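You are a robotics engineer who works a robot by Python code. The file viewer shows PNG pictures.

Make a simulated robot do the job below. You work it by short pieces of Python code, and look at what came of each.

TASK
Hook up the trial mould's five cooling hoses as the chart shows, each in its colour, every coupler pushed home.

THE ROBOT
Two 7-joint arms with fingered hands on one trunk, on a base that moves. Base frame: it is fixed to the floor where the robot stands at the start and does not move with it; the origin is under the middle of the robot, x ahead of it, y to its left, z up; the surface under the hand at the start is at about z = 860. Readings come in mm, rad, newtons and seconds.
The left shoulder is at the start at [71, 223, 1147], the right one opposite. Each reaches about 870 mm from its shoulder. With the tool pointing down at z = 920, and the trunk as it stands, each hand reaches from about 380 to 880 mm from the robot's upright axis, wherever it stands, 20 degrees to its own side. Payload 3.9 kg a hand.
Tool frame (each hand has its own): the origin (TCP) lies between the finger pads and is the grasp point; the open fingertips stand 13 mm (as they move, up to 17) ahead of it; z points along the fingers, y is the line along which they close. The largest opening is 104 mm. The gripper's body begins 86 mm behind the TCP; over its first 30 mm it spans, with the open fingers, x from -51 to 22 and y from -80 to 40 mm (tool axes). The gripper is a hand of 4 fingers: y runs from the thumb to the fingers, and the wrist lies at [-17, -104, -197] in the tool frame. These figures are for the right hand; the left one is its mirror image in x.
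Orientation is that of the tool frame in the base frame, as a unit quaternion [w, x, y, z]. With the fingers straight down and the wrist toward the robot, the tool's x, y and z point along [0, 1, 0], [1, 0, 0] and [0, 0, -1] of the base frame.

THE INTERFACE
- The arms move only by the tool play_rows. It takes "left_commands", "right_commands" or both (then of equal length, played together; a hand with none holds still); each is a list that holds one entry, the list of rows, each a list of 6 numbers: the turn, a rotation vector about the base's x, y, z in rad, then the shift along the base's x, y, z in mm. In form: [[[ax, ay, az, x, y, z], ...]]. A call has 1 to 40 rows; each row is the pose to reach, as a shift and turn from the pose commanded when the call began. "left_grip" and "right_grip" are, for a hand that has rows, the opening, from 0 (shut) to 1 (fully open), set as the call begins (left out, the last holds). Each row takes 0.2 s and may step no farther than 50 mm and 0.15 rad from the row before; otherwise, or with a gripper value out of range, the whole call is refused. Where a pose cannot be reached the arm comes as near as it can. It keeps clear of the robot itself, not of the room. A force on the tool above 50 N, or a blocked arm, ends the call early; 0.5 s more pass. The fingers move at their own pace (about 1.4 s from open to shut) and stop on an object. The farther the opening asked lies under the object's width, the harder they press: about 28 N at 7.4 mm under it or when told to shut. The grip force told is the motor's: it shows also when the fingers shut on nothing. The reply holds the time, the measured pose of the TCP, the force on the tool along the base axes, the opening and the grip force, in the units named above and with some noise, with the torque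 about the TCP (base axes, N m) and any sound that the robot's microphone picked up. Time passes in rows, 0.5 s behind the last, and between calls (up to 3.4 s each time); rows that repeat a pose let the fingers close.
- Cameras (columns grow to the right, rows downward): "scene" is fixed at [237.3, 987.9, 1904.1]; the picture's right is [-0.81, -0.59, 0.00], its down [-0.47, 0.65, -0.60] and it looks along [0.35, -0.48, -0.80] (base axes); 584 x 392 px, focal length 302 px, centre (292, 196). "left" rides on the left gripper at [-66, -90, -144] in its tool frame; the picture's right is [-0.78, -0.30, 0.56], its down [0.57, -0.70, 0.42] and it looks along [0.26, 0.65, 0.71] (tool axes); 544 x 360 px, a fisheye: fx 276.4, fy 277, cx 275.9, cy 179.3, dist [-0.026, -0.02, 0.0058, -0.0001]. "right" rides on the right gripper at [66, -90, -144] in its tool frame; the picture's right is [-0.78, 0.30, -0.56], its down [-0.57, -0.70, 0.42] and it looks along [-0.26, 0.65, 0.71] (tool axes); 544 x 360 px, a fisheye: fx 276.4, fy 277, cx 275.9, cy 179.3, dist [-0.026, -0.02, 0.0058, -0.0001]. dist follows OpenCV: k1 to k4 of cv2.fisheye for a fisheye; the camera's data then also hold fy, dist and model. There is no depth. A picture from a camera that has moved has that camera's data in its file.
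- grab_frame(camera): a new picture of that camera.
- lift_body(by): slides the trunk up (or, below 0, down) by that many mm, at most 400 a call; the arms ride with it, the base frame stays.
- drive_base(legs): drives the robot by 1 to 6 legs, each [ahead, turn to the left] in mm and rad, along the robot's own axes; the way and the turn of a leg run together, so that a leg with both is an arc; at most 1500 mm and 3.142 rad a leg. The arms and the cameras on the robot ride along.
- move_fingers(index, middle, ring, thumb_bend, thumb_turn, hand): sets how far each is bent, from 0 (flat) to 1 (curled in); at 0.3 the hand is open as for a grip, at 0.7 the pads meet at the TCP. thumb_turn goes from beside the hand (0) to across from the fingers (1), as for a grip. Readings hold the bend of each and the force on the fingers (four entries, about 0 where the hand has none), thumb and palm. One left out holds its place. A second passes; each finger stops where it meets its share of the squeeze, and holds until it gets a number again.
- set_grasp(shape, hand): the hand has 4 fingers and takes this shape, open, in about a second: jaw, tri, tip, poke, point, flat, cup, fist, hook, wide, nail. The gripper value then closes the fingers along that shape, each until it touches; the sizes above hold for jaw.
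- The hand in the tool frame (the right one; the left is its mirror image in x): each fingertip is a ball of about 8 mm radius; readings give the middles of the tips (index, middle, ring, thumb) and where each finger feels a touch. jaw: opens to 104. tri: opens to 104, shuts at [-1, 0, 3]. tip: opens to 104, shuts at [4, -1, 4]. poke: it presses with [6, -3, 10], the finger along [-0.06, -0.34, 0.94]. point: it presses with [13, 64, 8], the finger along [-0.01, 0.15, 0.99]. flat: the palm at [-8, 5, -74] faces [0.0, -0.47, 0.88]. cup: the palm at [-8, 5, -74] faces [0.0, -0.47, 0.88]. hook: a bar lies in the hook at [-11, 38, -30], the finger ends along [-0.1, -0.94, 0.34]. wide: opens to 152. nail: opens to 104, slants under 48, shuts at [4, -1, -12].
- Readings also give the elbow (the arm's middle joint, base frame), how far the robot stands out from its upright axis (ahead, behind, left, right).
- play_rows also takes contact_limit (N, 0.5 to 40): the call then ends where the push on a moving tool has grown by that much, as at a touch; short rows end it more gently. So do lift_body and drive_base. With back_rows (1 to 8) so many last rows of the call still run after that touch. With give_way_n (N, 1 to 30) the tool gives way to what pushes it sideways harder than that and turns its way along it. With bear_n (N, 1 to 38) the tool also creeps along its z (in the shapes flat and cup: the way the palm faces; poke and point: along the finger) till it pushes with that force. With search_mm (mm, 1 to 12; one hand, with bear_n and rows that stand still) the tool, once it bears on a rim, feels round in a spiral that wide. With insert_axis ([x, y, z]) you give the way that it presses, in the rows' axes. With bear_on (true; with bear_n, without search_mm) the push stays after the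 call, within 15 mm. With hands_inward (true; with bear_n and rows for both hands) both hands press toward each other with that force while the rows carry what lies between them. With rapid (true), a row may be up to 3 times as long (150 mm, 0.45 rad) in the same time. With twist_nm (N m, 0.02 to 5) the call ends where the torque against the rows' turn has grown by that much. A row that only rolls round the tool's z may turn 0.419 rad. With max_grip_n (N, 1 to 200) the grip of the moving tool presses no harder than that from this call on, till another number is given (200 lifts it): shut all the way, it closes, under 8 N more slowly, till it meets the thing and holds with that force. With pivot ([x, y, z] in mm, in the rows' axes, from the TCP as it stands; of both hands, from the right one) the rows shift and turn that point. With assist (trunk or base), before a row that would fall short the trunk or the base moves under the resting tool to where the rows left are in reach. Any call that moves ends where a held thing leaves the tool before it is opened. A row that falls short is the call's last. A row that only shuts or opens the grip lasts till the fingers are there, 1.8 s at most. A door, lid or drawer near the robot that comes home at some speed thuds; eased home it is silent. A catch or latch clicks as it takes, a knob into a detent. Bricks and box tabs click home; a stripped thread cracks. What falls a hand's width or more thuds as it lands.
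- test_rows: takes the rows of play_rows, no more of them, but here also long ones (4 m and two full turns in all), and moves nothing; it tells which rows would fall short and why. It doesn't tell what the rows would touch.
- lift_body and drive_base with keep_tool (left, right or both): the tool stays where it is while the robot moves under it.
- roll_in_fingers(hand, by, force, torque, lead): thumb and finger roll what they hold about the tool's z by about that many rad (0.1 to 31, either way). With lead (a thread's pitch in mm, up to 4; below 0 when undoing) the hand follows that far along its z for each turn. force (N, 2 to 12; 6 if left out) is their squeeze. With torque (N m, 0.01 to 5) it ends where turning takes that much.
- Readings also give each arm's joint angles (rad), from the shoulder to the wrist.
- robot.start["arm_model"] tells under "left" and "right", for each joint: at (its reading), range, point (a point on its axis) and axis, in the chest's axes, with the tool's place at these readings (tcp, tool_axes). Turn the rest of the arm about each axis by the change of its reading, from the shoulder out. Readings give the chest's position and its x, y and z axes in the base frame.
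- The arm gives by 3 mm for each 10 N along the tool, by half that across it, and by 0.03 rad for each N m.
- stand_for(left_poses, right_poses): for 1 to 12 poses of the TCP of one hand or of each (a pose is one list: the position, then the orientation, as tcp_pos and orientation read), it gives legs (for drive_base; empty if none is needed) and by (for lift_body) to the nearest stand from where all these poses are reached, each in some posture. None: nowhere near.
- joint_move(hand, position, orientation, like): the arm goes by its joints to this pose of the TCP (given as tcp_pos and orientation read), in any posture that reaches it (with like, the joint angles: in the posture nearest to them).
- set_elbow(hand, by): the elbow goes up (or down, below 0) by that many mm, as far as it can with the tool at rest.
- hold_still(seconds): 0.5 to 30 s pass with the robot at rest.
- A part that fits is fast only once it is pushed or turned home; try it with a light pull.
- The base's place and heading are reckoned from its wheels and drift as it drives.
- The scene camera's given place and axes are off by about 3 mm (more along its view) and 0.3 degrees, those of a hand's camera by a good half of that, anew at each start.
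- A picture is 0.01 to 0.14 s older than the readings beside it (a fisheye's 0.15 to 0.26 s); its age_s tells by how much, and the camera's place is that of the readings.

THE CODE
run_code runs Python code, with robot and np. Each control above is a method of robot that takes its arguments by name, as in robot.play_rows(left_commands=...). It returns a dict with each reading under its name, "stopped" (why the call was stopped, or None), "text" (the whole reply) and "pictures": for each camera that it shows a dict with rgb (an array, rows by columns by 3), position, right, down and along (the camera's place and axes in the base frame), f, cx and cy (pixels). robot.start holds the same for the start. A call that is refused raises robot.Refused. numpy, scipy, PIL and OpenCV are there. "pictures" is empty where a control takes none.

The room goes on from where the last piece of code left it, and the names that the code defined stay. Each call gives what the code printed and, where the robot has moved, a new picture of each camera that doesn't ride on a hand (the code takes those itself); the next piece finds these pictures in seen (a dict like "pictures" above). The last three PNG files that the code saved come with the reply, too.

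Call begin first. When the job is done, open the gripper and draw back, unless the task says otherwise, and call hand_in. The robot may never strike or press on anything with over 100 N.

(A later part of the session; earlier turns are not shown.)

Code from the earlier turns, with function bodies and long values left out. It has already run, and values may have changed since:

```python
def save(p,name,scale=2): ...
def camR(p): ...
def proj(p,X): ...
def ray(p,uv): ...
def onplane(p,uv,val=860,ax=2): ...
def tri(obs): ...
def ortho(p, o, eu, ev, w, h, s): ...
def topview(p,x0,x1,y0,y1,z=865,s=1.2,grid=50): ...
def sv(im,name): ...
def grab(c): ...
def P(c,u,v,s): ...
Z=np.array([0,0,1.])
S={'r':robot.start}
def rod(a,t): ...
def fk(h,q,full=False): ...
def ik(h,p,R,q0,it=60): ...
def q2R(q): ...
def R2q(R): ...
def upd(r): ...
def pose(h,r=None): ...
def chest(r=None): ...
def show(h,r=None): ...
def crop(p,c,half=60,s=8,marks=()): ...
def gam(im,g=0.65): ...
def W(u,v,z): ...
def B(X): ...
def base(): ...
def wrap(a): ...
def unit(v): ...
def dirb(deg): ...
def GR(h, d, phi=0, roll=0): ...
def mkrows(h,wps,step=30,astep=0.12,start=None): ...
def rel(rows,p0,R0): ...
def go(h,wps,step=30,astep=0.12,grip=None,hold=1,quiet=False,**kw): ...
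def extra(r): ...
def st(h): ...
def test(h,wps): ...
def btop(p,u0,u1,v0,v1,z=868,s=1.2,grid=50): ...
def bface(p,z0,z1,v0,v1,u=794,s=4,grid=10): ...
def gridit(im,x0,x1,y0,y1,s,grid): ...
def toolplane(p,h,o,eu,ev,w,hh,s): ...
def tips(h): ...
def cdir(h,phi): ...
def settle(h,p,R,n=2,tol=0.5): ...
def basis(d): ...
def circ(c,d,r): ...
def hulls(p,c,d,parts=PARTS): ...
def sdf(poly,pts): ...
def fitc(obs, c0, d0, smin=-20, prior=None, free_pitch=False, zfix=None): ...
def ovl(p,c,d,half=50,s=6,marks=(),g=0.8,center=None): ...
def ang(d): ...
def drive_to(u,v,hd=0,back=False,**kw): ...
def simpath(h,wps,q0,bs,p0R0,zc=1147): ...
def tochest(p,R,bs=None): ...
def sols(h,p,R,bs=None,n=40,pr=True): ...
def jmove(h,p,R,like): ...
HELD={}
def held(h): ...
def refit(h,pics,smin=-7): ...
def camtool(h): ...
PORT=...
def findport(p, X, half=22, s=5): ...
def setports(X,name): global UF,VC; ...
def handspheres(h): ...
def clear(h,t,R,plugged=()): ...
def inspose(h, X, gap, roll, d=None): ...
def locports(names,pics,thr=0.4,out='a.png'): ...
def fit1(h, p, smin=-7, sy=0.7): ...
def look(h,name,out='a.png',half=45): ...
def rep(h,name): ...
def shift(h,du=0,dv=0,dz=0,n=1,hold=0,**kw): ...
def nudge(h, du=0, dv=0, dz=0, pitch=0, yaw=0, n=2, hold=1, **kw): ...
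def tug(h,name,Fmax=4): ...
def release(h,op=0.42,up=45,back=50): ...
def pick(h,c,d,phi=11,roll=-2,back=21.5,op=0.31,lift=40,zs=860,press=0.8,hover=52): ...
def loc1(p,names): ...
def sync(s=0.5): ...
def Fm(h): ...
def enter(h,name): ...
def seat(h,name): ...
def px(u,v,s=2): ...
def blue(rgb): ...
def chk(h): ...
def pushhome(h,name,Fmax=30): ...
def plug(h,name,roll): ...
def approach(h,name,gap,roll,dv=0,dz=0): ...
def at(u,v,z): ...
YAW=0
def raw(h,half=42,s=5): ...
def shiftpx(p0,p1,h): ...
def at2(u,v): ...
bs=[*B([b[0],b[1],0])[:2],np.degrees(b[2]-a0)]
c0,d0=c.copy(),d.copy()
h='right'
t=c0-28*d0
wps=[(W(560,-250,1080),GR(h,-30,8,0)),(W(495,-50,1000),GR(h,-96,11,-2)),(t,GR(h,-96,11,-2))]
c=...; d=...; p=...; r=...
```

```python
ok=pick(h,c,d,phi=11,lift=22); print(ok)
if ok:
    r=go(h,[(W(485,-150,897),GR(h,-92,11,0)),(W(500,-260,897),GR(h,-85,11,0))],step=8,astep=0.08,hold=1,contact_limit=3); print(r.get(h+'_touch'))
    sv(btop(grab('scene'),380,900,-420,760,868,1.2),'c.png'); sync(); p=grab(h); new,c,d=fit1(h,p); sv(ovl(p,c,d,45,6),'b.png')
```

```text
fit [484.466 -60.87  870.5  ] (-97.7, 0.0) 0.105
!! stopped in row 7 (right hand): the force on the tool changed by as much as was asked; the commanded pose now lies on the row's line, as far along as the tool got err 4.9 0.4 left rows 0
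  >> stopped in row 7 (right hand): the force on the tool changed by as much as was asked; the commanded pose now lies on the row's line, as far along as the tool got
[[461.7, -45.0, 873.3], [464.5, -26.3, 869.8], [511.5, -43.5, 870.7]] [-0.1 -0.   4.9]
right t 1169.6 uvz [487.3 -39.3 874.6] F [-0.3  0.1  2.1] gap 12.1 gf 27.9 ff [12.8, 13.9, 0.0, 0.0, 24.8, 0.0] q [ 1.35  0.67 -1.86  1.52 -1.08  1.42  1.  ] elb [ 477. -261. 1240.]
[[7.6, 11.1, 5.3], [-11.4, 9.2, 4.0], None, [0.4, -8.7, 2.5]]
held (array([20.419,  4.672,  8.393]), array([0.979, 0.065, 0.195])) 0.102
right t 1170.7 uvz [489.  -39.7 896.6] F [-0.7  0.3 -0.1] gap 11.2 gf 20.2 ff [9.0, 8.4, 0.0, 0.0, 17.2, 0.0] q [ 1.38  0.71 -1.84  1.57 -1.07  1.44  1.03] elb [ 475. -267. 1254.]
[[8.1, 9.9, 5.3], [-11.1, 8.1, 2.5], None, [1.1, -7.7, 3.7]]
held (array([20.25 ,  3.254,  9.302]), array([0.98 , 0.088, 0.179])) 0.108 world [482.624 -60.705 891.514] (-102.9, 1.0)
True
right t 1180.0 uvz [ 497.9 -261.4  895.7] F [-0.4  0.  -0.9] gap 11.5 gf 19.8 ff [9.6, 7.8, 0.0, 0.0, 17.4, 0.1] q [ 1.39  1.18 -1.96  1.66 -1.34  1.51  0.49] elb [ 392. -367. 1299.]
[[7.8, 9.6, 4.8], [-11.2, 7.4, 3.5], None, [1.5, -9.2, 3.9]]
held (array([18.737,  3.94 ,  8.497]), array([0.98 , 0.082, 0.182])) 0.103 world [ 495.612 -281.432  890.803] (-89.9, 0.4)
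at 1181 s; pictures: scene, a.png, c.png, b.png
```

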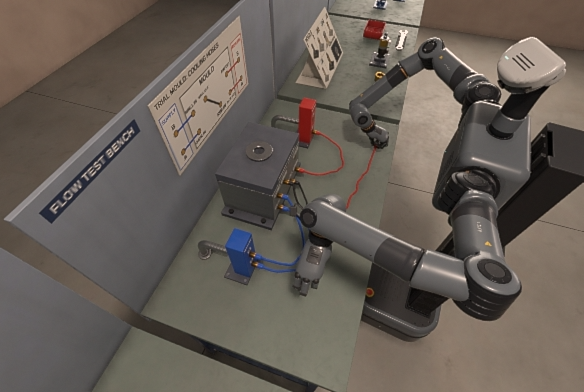

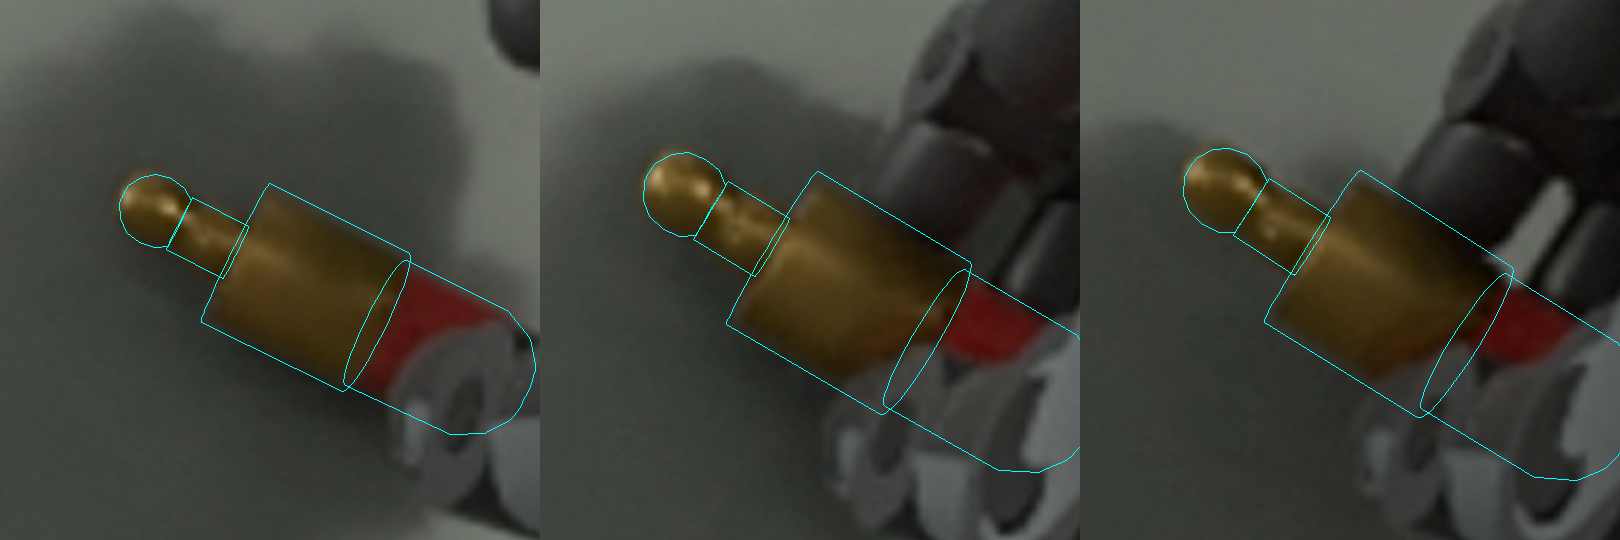

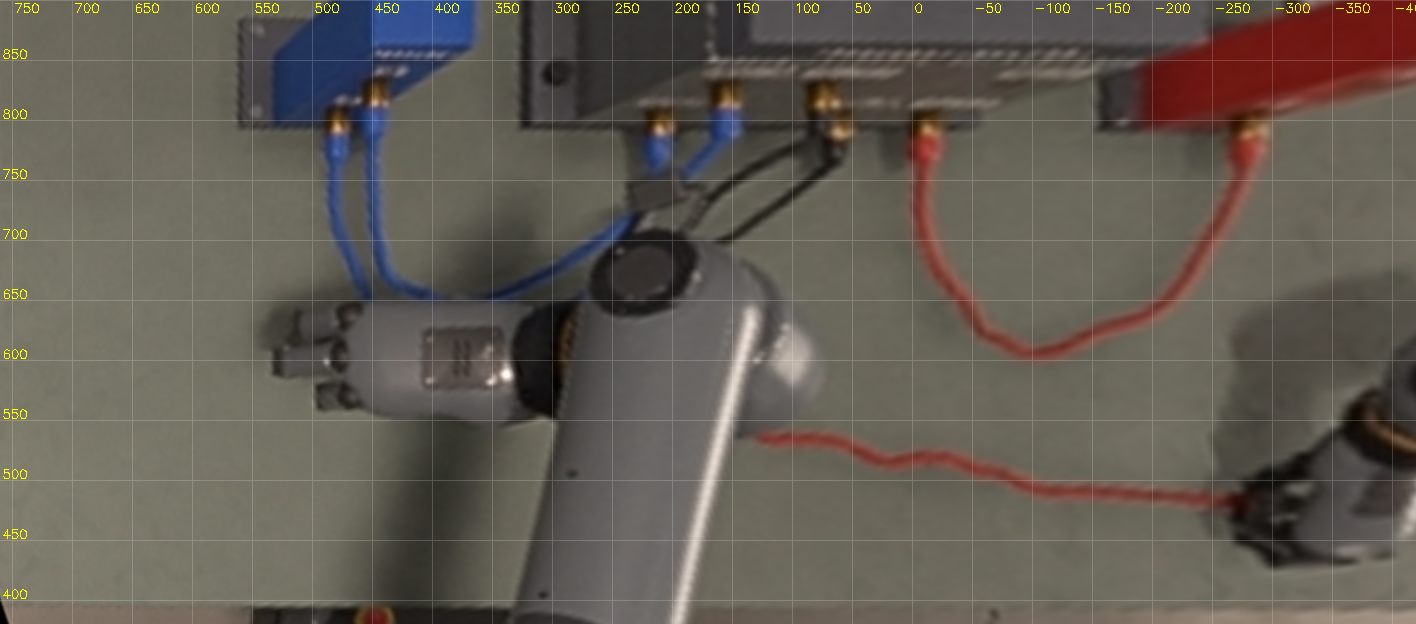

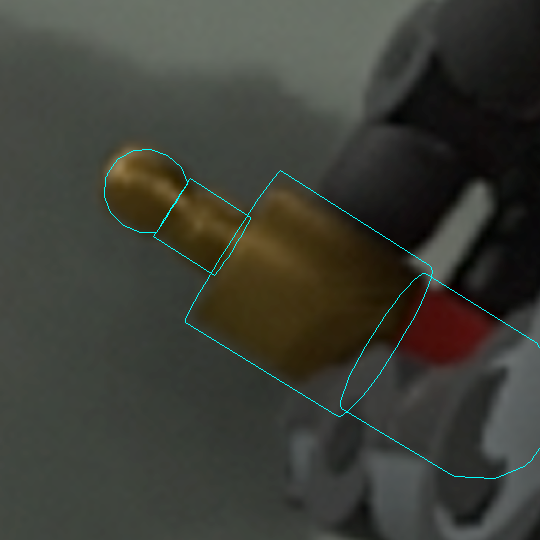

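```python
setports(W(805.5,-219.5,921.5),'RA'); roll=5
t,R=inspose(h,PORT['RB'],90,roll,dirb(YAW))
wps=[(W(560,-275,930),GR(h,-55,11,0)),(W(630,-250,985),GR(h,-20,11,0)),(t,R)]
r=go(h,wps,step=12,astep=0.08,hold=2,contact_limit=5); print(r.get(h+'_touch'))
sync(); p=grab(h); o,im=loc1(p,['RB']); new,c,d=fit1(h,p); sv(np.hstack([im]),'a.png'); save(p,'b.png'); sv(ovl(p,c,d,45,6),'c.png')
```

```text
right t 1190.6 uvz [ 693.4 -218.4 1002.2] F [ 0.2  0.1 -0.6] gap 12.6 gf 19.9 ff [9.6, 6.8, 0.0, 0.1, 16.2, 0.0] q [ 1.73  1.12 -1.92  1.7  -1.84  1.35 -0.73] elb [ 412. -331. 1376.]
[[8.0, 8.8, 5.4], [-10.7, 7.6, 2.8], None, [0.7, -9.5, 3.6]]
RB [ 805.6 -219.2  996.5] 0.77
held (array([20.074,  3.225,  9.196]), array([0.98 , 0.073, 0.187])) 0.111 world [ 714.872 -219.451  996.569] (0.8, -0.3)
at 1191 s; pictures: scene, a.png, b.png, c.png
```

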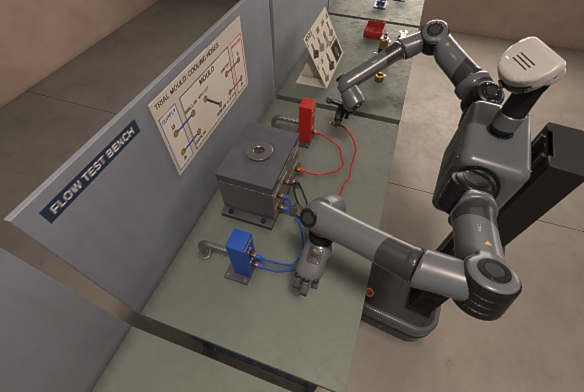

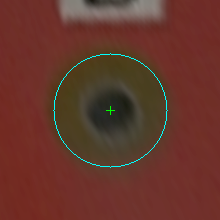

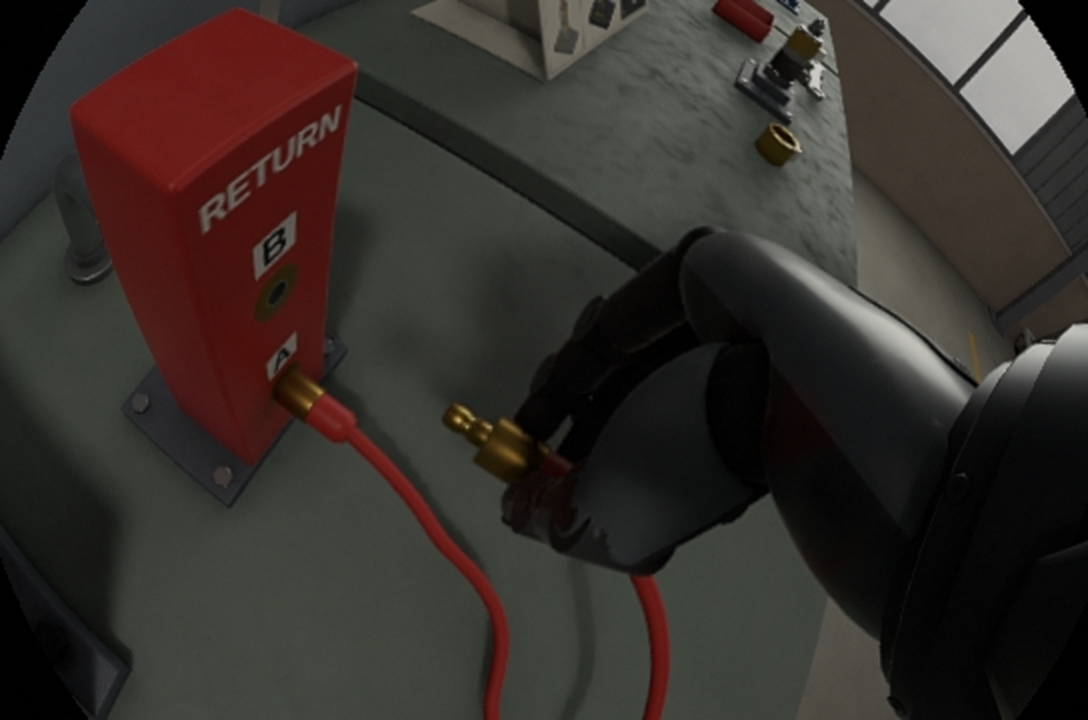

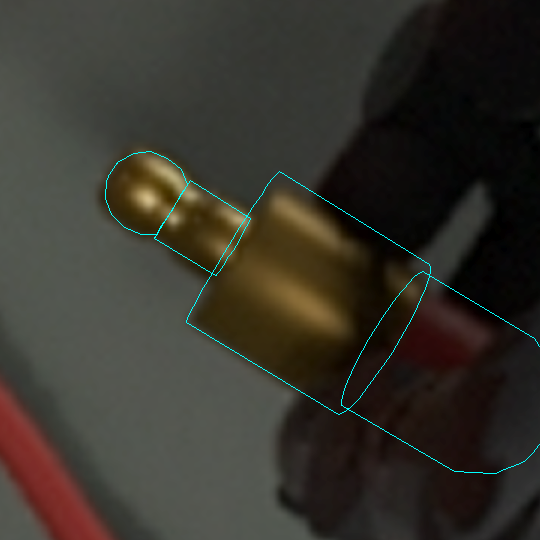

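```python
HELD[h]=new; setports(o['RB'],'RB')
ok=plug(h,'RB',roll)
```

```text
right t 1194.8 uvz [ 752.3 -216.  1004. ] F [-0.1  0.1 -0.2] gap 12.5 gf 20.0 ff [9.8, 7.0, 0.1, 0.0, 16.3, 0.1] q [ 1.69  0.98 -1.87  1.44 -1.8   1.33 -0.84] elb [ 442. -307. 1357.]
held (array([21.449,  5.361,  8.295]), array([0.98 , 0.069, 0.186])) 0.213 world [ 775.272 -219.205  999.556] (0.5, 0.0)
fit rejected
shoulder-port [-31.7   2.1   2.1] (0.3, -0.0)
nose error [-20.7   2.2   2.1]
stop: None
  shoulder-port [-29.3  -1.7  -0.2] (0.3, -0.0) F [0.2 0.3 0.4] T [0.01 0.02 0.02] gap 12.5 gf 20.3 [9.8, 7.0, 0.0, 0.0, 16.4, 0.0] [[7.5, 9.1, 5.6], [-10.9, 6.3, 2.5], None, [1.5, -8.6, 4.0]]
stop: stopped in row 23 (right hand): the force on the tool changed by as much as was asked; the commanded pose now lies on the row's line, as far along as the tool got
  shoulder-port [-9.8 -1.3 -1.1] (0.4, -0.0) F [-2.2 -0.6 -1. ] T [-0.02  0.01 -0.01] gap 10.9 gf 27.7 [12.6, 10.7, 0.1, 0.1, 23.5, 0.0] [[7.7, 10.9, 4.7], [-11.2, 6.4, 3.5], None, [1.2, -8.4, 4.5]]
  >> stopped in row 23 (right hand): the force on the tool changed by as much as was asked; the commanded pose now lies on the row's line, as far along as the tool got
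stop: stopped in row 10 (right hand): it sank and bears again, or is held from two sides; the commanded pose is now the measured one
  shoulder-port [-3.6 -2.4 -0.8] (0.5, -0.7) F [-5.1  0.2 -0.1] T [ 0.04 -0.08  0.01] gap 10.6 gf 28.4 [14.7, 11.0, 0.0, 0.0, 25.5, 0.1] [[7.9, 9.3, 4.9], [-10.4, 6.9, 3.9], None, [-0.3, -8.5, 3.7]]
  >> the right tool went since the first touch: [5.4, 1.7, 0.0]
  >> stopped in row 10 (right hand): it sank and bears again, or is held from two sides; the commanded pose is now the measured one
stop: None
  shoulder-port [-3.3 -2.8 -0.7] (0.3, 0.2) F [-8.5  0.4  1. ] T [-0.02 -0.02  0.02] gap 10.5 gf 28.0 [13.8, 10.7, 0.0, 0.1, 26.4, 0.0] [[7.9, 9.4, 5.7], [-11.1, 6.4, 3.9], None, [1.4, -9.1, 4.0]]
stop: None
  shoulder-port [-2.9 -2.1 -0.1] (0.5, 0.0) F [-11.4   1.    1. ] T [0.   0.   0.04] gap 10.5 gf 28.4 [13.6, 10.8, 0.1, 0.0, 26.7, 0.0] [[7.4, 9.0, 4.3], [-11.0, 6.9, 3.3], None, [0.0, -8.6, 4.5]]
stop: None
  shoulder-port [-2.  -2.1  0. ] (-0.2, 0.5) F [-15.   -0.1   1. ] T [ 0.02 -0.01 -0.01] gap 10.5 gf 27.9 [13.9, 11.4, 0.0, 0.0, 27.3, 0.1] [[8.0, 9.2, 5.2], [-11.4, 7.4, 3.5], None, [0.2, -9.5, 4.4]]
stop: None
  shoulder-port [ 1.1 -2.6  0.2] (-0.0, 0.5) F [-13.9   0.2   0.2] T [0.01 0.03 0.02] gap 10.3 gf 28.2 [13.3, 10.9, 0.0, 0.0, 26.4, 0.1] [[8.0, 9.6, 4.9], [-11.5, 7.1, 3.7], None, [0.5, -8.7, 3.8]]
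  >> heard: snap
snap True
at 1209 s; pictures: scene, b.png
```

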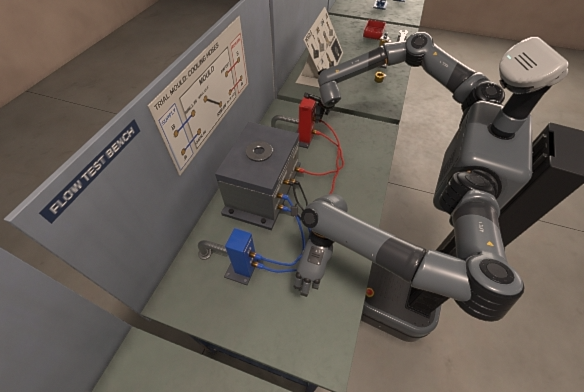

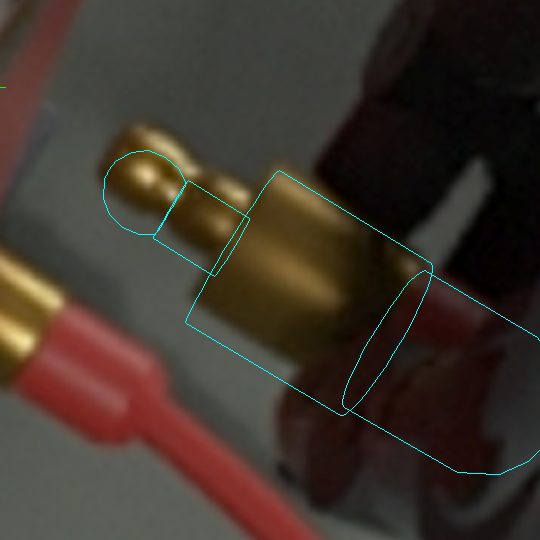

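```python
if tug(h,'RB'):
    release(h,back=70)
    r=go('left',[(W(600,700,1150),GR('left',-45,0,0))],step=30,hold=1)
    seat(h,'RB')
```

```text
stop: None
  shoulder-port [ 0.8 -1.9 -0.2] (0.1, 0.1) F [-5.9 -0.3  0.1] T [ 0.03 -0.01  0.08] gap 10.3 gf 27.5 [13.1, 10.2, 0.1, 0.0, 24.7, 0.0] [[8.7, 9.6, 4.8], [-11.0, 7.0, 3.6], None, [0.9, -8.4, 3.9]]
stop: None
  shoulder-port [ 0.4 -0.1 -0.7] (0.5, -0.2) F [ 1.5 -0.3  0.4] T [-0.03 -0.05  0.14] gap 10.3 gf 27.9 [13.9, 9.8, 0.0, 0.0, 24.1, 0.0] [[7.6, 9.0, 5.4], [-11.8, 7.1, 5.1], None, [2.0, -7.8, 4.0]]
stop: None
  shoulder-port [-0.3 -1.  -1.1] (0.2, -0.6) F [ 4.  -1.   0.7] T [-0.02 -0.04  0.16] gap 10.2 gf 27.9 [13.6, 10.0, 0.1, 0.0, 23.7, 0.0] [[8.1, 10.3, 4.9], [-11.2, 6.8, 3.4], None, [2.5, -8.2, 4.3]]
right t 1218.5 uvz [ 712.6 -224.  1047. ] F [-0.3  0.2 -0. ] gap 42.7 gf 0.0 ff [0.0, 0.0, 0.0, 0.0, 0.0, 0.1] q [ 1.76  1.14 -1.85  1.64 -1.79  1.42 -0.83] elb [ 411. -335. 1383.]
left t 1220.6 uvz [ 599.9  699.3 1150.5] F [-0.2  0.5 -0.2] gap 37.7 gf 0.1 ff [0.0, 0.1, 0.0, 0.0, 0.0, 0.0] q [ 1.68  2.41 -1.77  1.7  -1.7   1.04 -2.56] elb [ 179.  569. 1351.]
at 1221 s; pictures: scene, a.png, b.png, c.png
```

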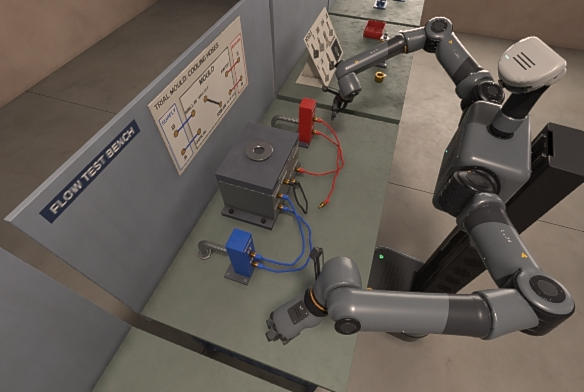

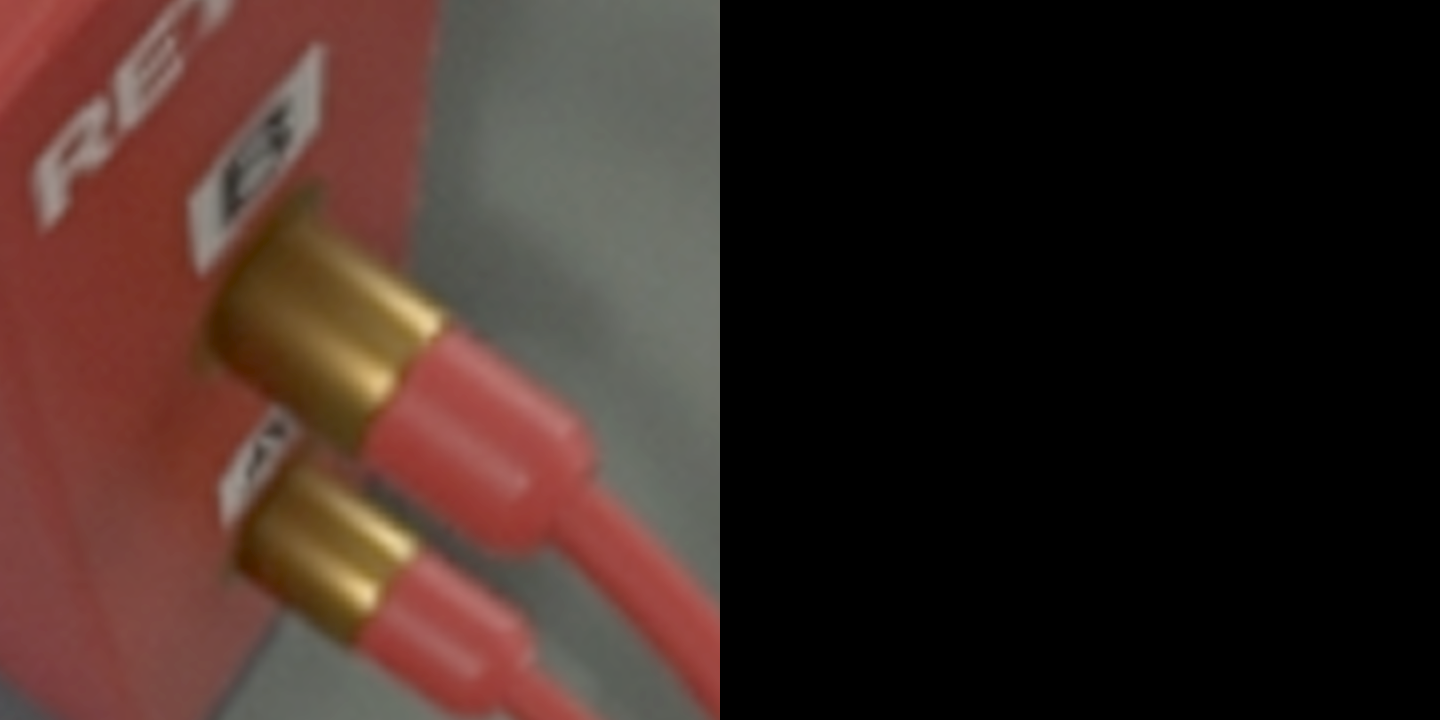

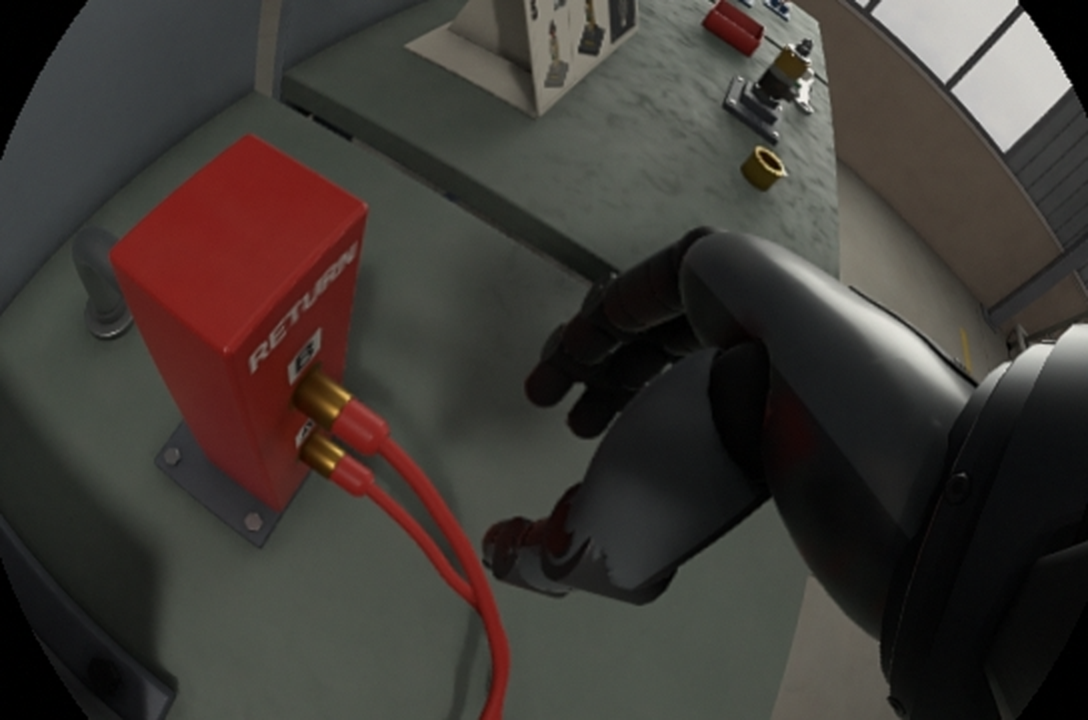

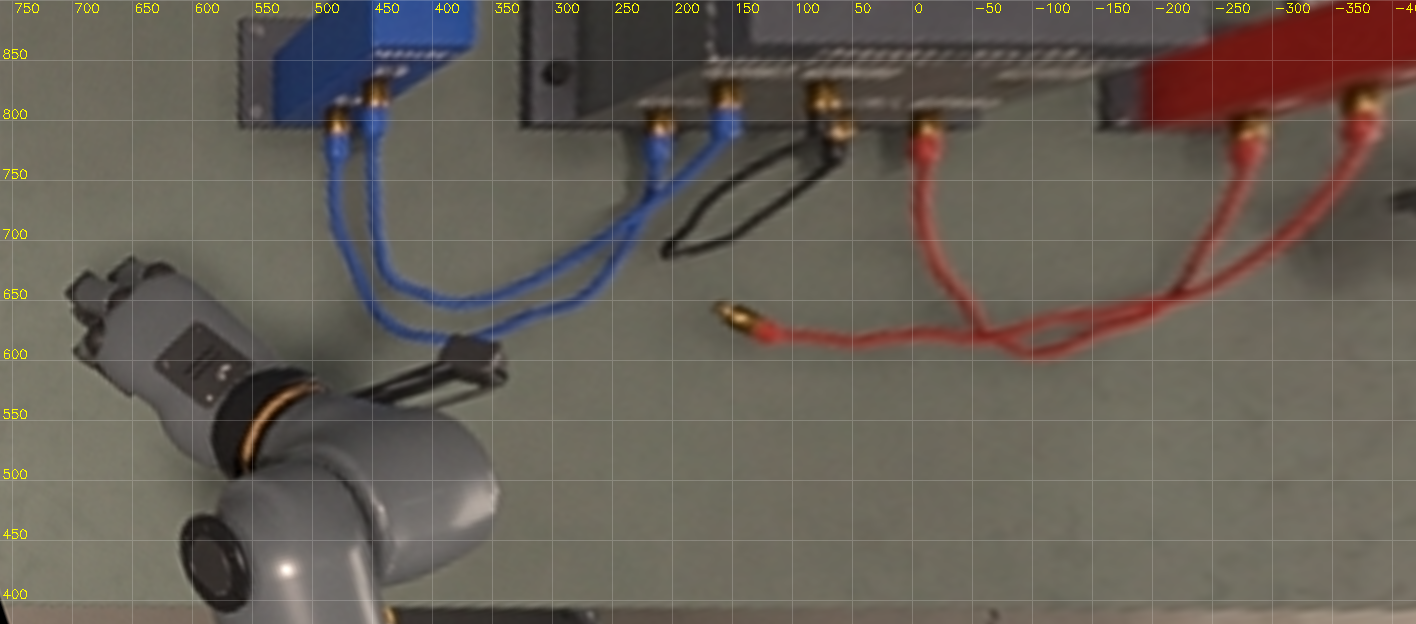

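```python
h='right'
wps=[(W(630,-120,1060),GR(h,25,11,0)),(W(620,90,1010),GR(h,62,11,-2)),(W(640,130,945),GR(h,62,11,-2))]
r=test(h,wps)
if 'every row' in r['text']:
    go(h,wps,step=25,hold=3,grip=0.31); sync(); p=grab(h)
    c,d,e=fitc([p],W(653,155,870.5),dirb(62),-20,zfix=870.5); print(B(c),ang(d),e); sv(ovl(p,c,d,60,6),'a.png'); save(p,'b.png')
```

```text
every row is in reach
right fingertips at the last pose, as now bent (base frame): [[603.0, 319.0, 944.0], [599.0, 300.0, 940.0], [557.0, 277.0, 992.0], [543.0, 321.0, 942.0]]
right t 1225.0 uvz [637.9 130.4 945.6] F [ 0.3  0.1 -0.2] gap 30.2 gf 0.0 ff [0.1, 0.0, 0.0, 0.0, 0.0, 0.0] q [ 1.74  0.36 -1.78  1.69 -2.16  1.28 -0.81] elb [ 505. -143. 1330.]
[651.741 151.394 870.5  ] (62.2, 0.0) 0.16870134535748355
at 1226 s; pictures: scene, a.png, b.png
```

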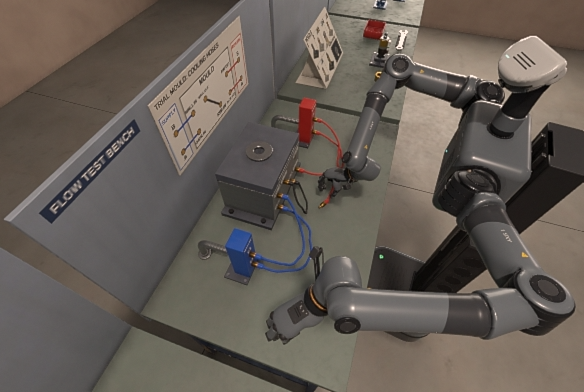

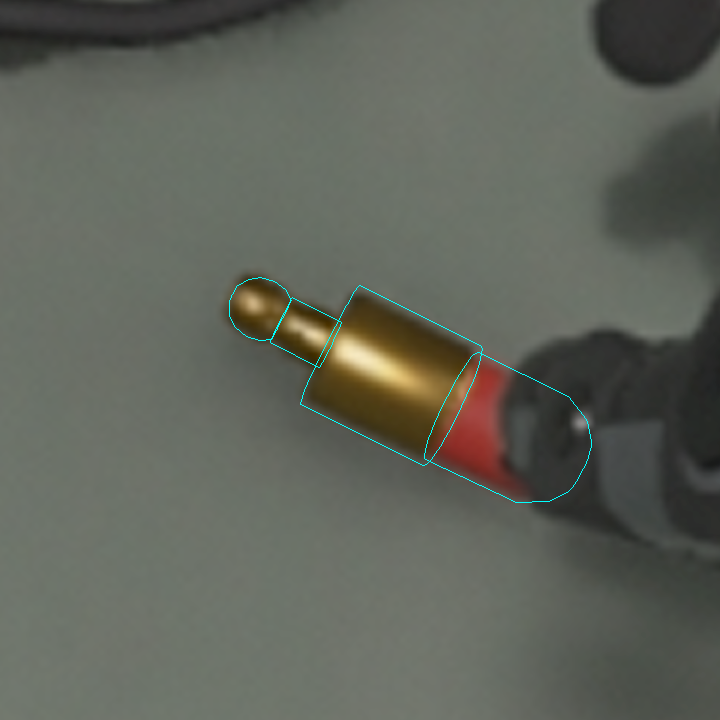

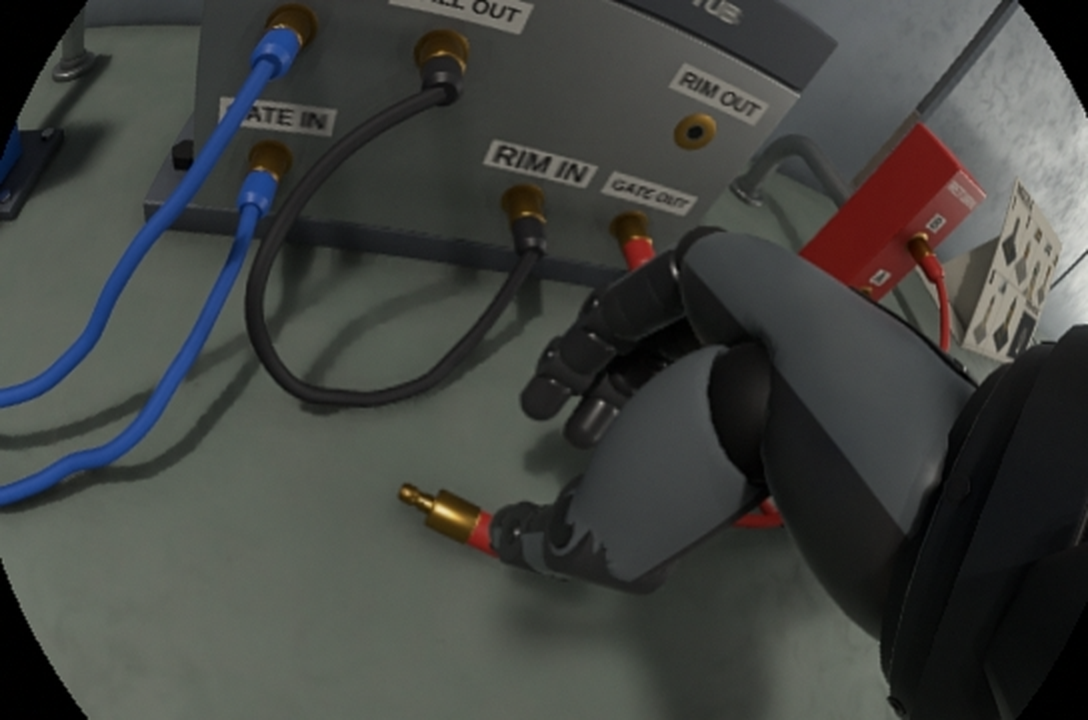

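```python
ok=pick(h,c,d,phi=11,lift=30); print(ok)
setports(W(806.8,35.5,996.5),'RO')
for roll in (0,10,20):
    t,R=inspose(h,PORT['RO'],-3,roll,dirb(YAW)); print(roll,clear(h,t,R,['RI','GI','WI','GO','WO']))
if ok:
    roll=10; t,R=inspose(h,PORT['RO'],90,roll,dirb(YAW))
    r=go(h,[(W(635,100,960),GR(h,45,11,0)),(W(665,55,1000),GR(h,15,11,5)),(t,R)],step=12,astep=0.08,hold=2,contact_limit=5); print(r.get(h+'_touch'))
    sync(); p=grab(h); o,im=loc1(p,['RO']); new,c,d=fit1(h,p); save(p,'b.png'); sv(ovl(p,c,d,45,6),'c.png')
```

```text
fit [652.938 150.839 870.5  ] (62.2, 0.0) 0.109
!! stopped in row 7 (right hand): the force on the tool changed by as much as was asked; the commanded pose now lies on the row's line, as far along as the tool got err 5.3 0.3 left rows 0
  >> stopped in row 7 (right hand): the force on the tool changed by as much as was asked; the commanded pose now lies on the row's line, as far along as the tool got
[[669.3, 127.5, 874.1], [659.7, 110.8, 869.7], [622.5, 142.8, 871.1]] [ 0.9 -1.4  5. ]
right t 1234.3 uvz [643.4 130.5 875.1] F [-0.3  0.4  2.3] gap 9.5 gf 27.8 ff [15.9, 11.9, 0.1, 0.0, 28.4, 0.0] q [ 1.62  0.26 -1.86  1.56 -2.27  1.21 -0.77] elb [ 514. -127. 1284.]
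[[8.0, 7.5, 5.2], [-11.6, 9.2, 3.9], None, [0.7, -8.7, 3.6]]
held (array([19.076, -0.276,  8.385]), array([ 0.98 , -0.054,  0.189])) 0.108
right t 1235.6 uvz [643.3 130.8 904.6] F [-0.5 -0.2 -0.1] gap 9.4 gf 28.1 ff [15.2, 12.2, 0.1, 0.0, 27.3, 0.1] q [ 1.67  0.3  -1.83  1.61 -2.22  1.24 -0.79] elb [ 510. -136. 1307.]
[[7.9, 8.7, 4.7], [-11.8, 8.5, 4.0], None, [-1.0, -8.3, 3.9]]
held (array([20.034, -0.898,  9.124]), array([ 0.98 , -0.053,  0.193])) 0.111 world [652.564 150.138 899.47 ] (65.4, -0.2)
True
0 {'flange': (29, 'mould'), 'index': (1, 'mould'), 'mid': (19, 'mould'), 'thumb': (5, 'mould')}
10 {'index': (1, 'mould'), 'mid': (19, 'mould'), 'thumb': (5, 'mould')}
20 {'index': (1, 'mould'), 'mid': (19, 'mould'), 'thumb': (5, 'mould')}
right t 1243.0 uvz [ 694.8   34.  1001.8] F [ 0.4 -0.2 -0.6] gap 9.4 gf 27.6 ff [16.1, 11.3, 0.1, 0.0, 27.4, 0.0] q [ 1.64  0.48 -1.61  1.35 -1.73  1.64 -0.37] elb [ 504. -182. 1321.]
[[7.6, 8.0, 5.1], [-11.1, 7.6, 3.5], None, [-0.3, -8.9, 3.7]]
RO [806.3  34.3 996.5] 0.55
held (array([20.34 , -0.668,  9.068]), array([ 0.979, -0.063,  0.196])) 0.156 world [716.45   34.382 996.692] (0.7, 0.1)
at 1244 s; pictures: scene, a.png, b.png, c.png
```

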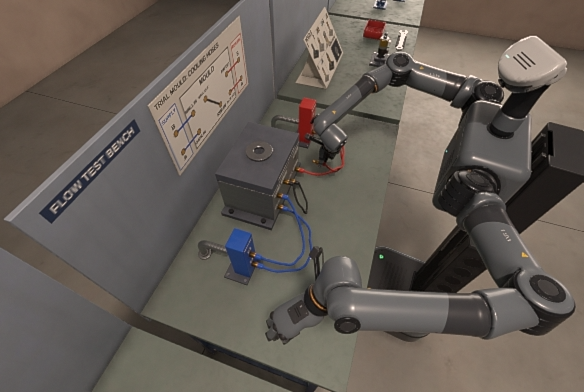

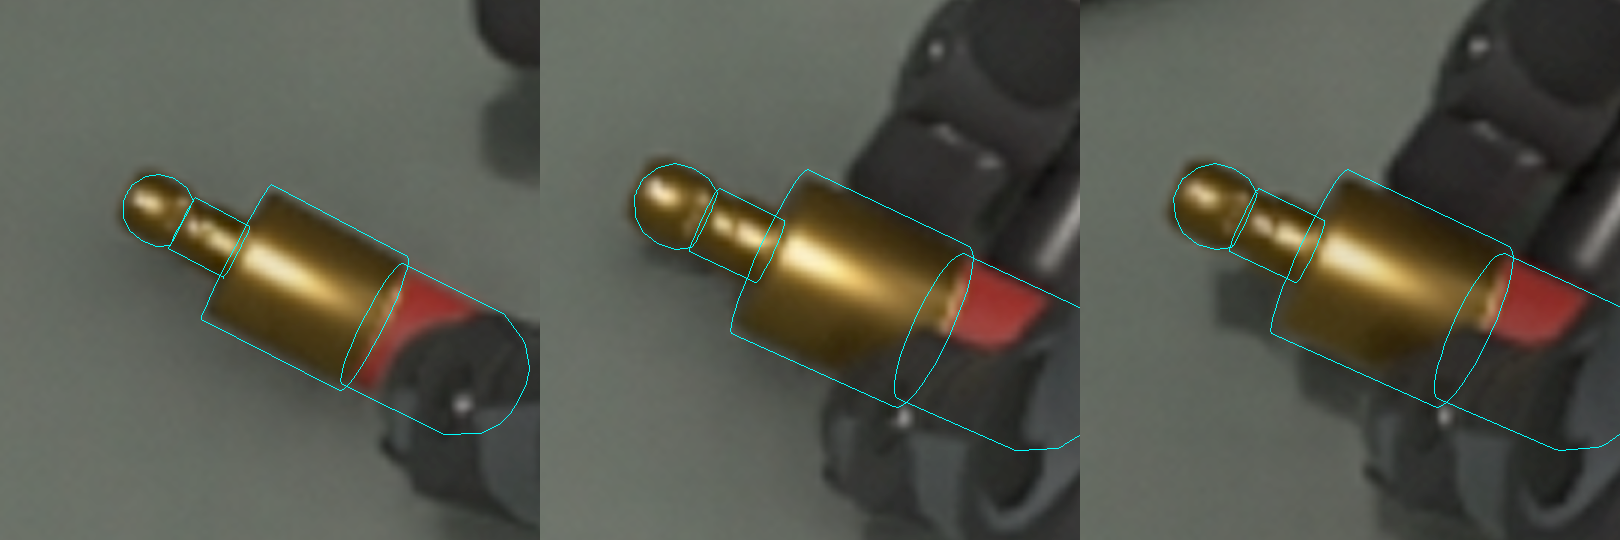

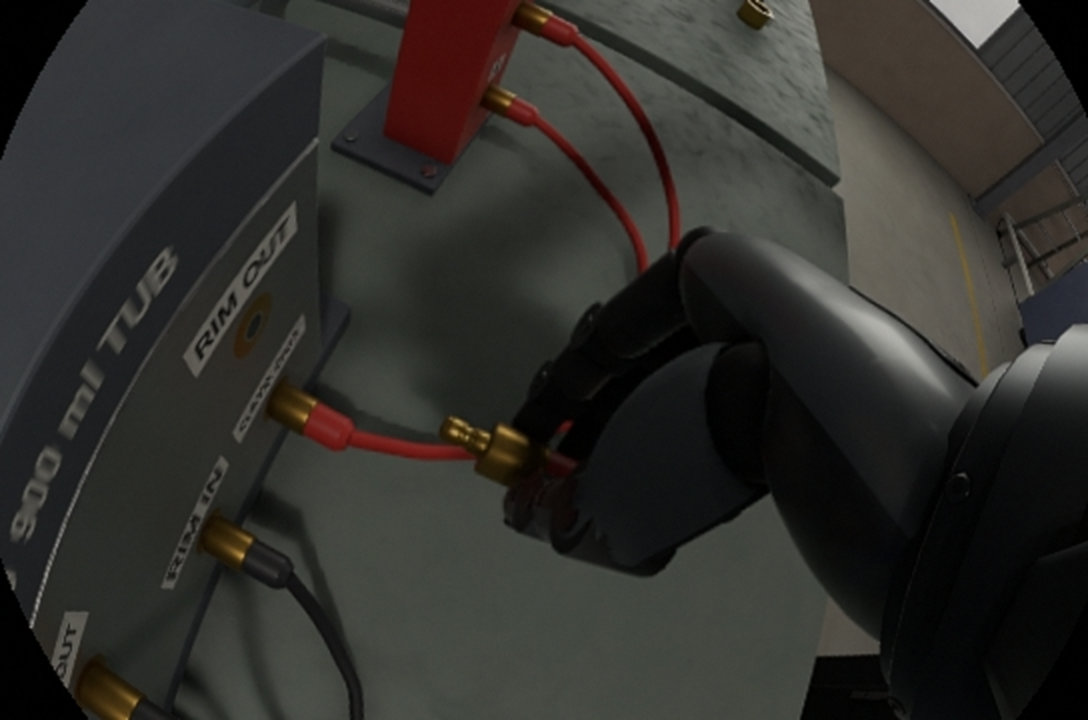

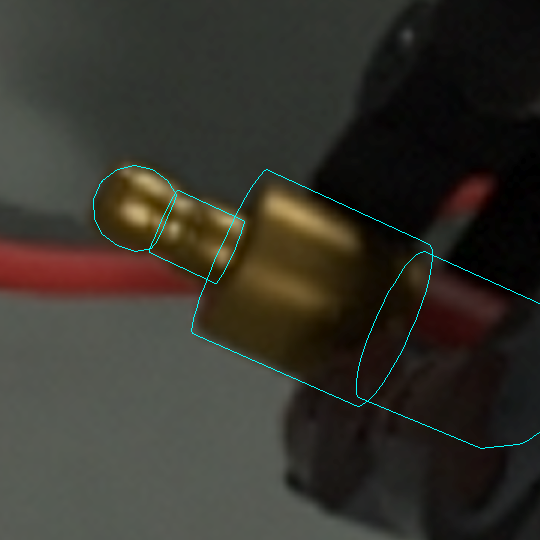

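```python
setports(W(806.4,34.8,996.5),'RO')
t,R=inspose(h,PORT['RO'],32,roll,dirb(YAW)); r=go(h,(t,R),step=5,astep=0.06,hold=3,contact_limit=6)
if not r['stopped']:
    sync(); sv(ovl(grab(h),*held(h),45,6,[PORT['RO']]),'b.png')
    if enter(h,'RO'): print('snap',pushhome(h,'RO'))
    else: print('not in')
```

```text
right t 1246.7 uvz [ 754.    36.1 1000.3] F [ 0.2 -0.1 -0.5] gap 9.4 gf 28.4 ff [16.2, 11.2, 0.0, 0.0, 27.4, 0.0] q [ 1.64  0.37 -1.61  1.05 -1.74  1.61 -0.55] elb [ 510. -152. 1307.]
nose error [-19.9   1.7  -1.3]
stop: None
  shoulder-port [-28.7  -0.9  -0.1] (-0.3, 0.1) F [ 0.4 -0.8  0.4] T [ 0.   -0.03 -0.01] gap 9.4 gf 28.3 [16.8, 10.6, 0.0, 0.1, 27.5, 0.0] [[8.1, 8.1, 5.4], [-11.0, 7.5, 4.4], None, [-0.4, -9.3, 4.5]]
stop: stopped in row 23 (right hand): the force on the tool changed by as much as was asked; the commanded pose now lies on the row's line, as far along as the tool got
  shoulder-port [-10.7  -0.3  -0.3] (-0.3, 0.1) F [-1.4  0.2 -1.3] T [-0.   -0.01  0.01] gap 9.3 gf 28.2 [14.8, 11.4, 0.0, 0.0, 26.3, 0.1] [[7.8, 7.9, 5.5], [-10.7, 7.9, 5.1], None, [0.1, -10.0, 4.3]]
  >> stopped in row 23 (right hand): the force on the tool changed by as much as was asked; the commanded pose now lies on the row's line, as far along as the tool got
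stop: stopped in row 10 (right hand): it sank and bears again, or is held from two sides; the commanded pose is now the measured one
  shoulder-port [-3.6  0.1 -0.6] (-0.2, -0.0) F [-4.3  0.3 -0.4] T [-0.01  0.01  0.01] gap 9.4 gf 27.9 [15.8, 10.9, 0.0, 0.0, 26.5, 0.0] [[7.4, 7.2, 5.2], [-11.2, 7.7, 4.5], None, [-1.5, -9.6, 3.7]]
  >> the right tool went since the first touch: [5.4, 1.4, -0.5]
  >> stopped in row 10 (right hand): it sank and bears again, or is held from two sides; the commanded pose is now the measured one
stop: None
  shoulder-port [-3.4  0.3 -0.8] (-0.3, 0.2) F [-9.1 -1.5  1.1] T [ 0.02 -0.01 -0.03] gap 9.4 gf 27.8 [16.7, 10.8, 0.1, 0.0, 26.3, 0.0] [[6.9, 7.6, 4.5], [-11.6, 7.7, 3.7], None, [-0.7, -9.7, 3.8]]
stop: None
  shoulder-port [-3.1 -0.1  0.1] (0.1, 0.3) F [-13.1  -2.2   0.3] T [-0.05  0.06 -0.05] gap 9.4 gf 27.8 [16.6, 11.2, 0.1, 0.0, 25.9, 0.0] [[6.5, 7.6, 6.3], [-11.4, 7.9, 4.1], None, [-1.1, -10.0, 4.8]]
stop: None
  shoulder-port [-0.3  0.8 -0.6] (0.1, 0.3) F [-14.2  -1.9   1. ] T [ 0.01 -0.03 -0.04] gap 9.4 gf 27.5 [16.6, 10.6, 0.1, 0.1, 25.6, 0.0] [[7.1, 7.7, 5.1], [-11.0, 7.7, 3.7], None, [-0.9, -10.3, 3.7]]
  >> heard: snap
snap True
at 1261 s; pictures: scene, b.png
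```

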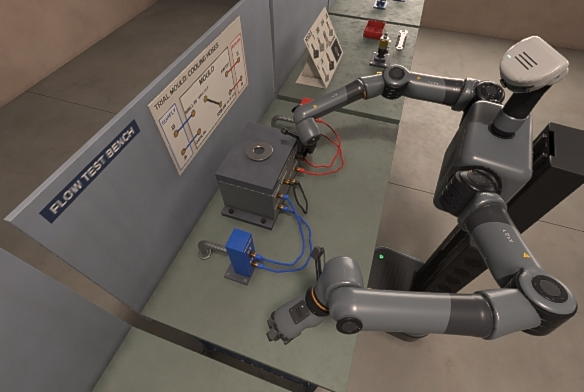

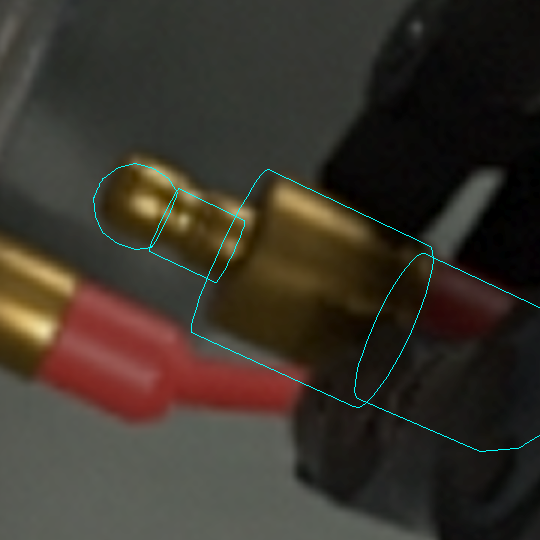

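```python
if tug(h,'RO'):
    release(h,back=70); seat(h,'RO')
```

```text
stop: None
  shoulder-port [-1.   1.  -0.4] (0.2, 0.0) F [-1.8  1.1  0.3] T [ 0.02 -0.07  0.07] gap 9.3 gf 28.6 [15.2, 9.3, 0.0, 0.0, 25.8, 0.0] [[7.2, 8.2, 6.5], [-11.2, 6.7, 3.9], None, [0.3, -11.0, 4.7]]
stop: None
  shoulder-port [-1.2  0.9 -0.4] (0.1, 0.1) F [1.1 1.2 0.2] T [-0.02 -0.09  0.09] gap 9.3 gf 27.3 [15.3, 9.3, 0.0, 0.1, 25.9, 0.0] [[6.4, 7.9, 5.9], [-11.4, 7.3, 4.0], None, [-1.0, -9.6, 3.7]]
stop: None
  shoulder-port [-1.5  1.  -0.5] (0.3, -0.1) F [3.6 1.6 1.1] T [ 0.03 -0.08  0.11] gap 9.3 gf 28.5 [15.2, 9.3, 0.0, 0.0, 26.1, 0.0] [[7.1, 7.9, 5.9], [-11.3, 6.6, 4.7], None, [0.9, -9.1, 3.9]]
right t 1270.7 uvz [ 713.    26.1 1045.4] F [-0.2 -0.1 -0. ] gap 44.0 gf 0.1 ff [0.0, 0.0, 0.0, 0.1, 0.0, 0.1] q [ 1.7   0.52 -1.58  1.31 -1.69  1.69 -0.46] elb [ 501. -185. 1339.]
at 1271 s; pictures: scene, a.png, b.png, c.png
```

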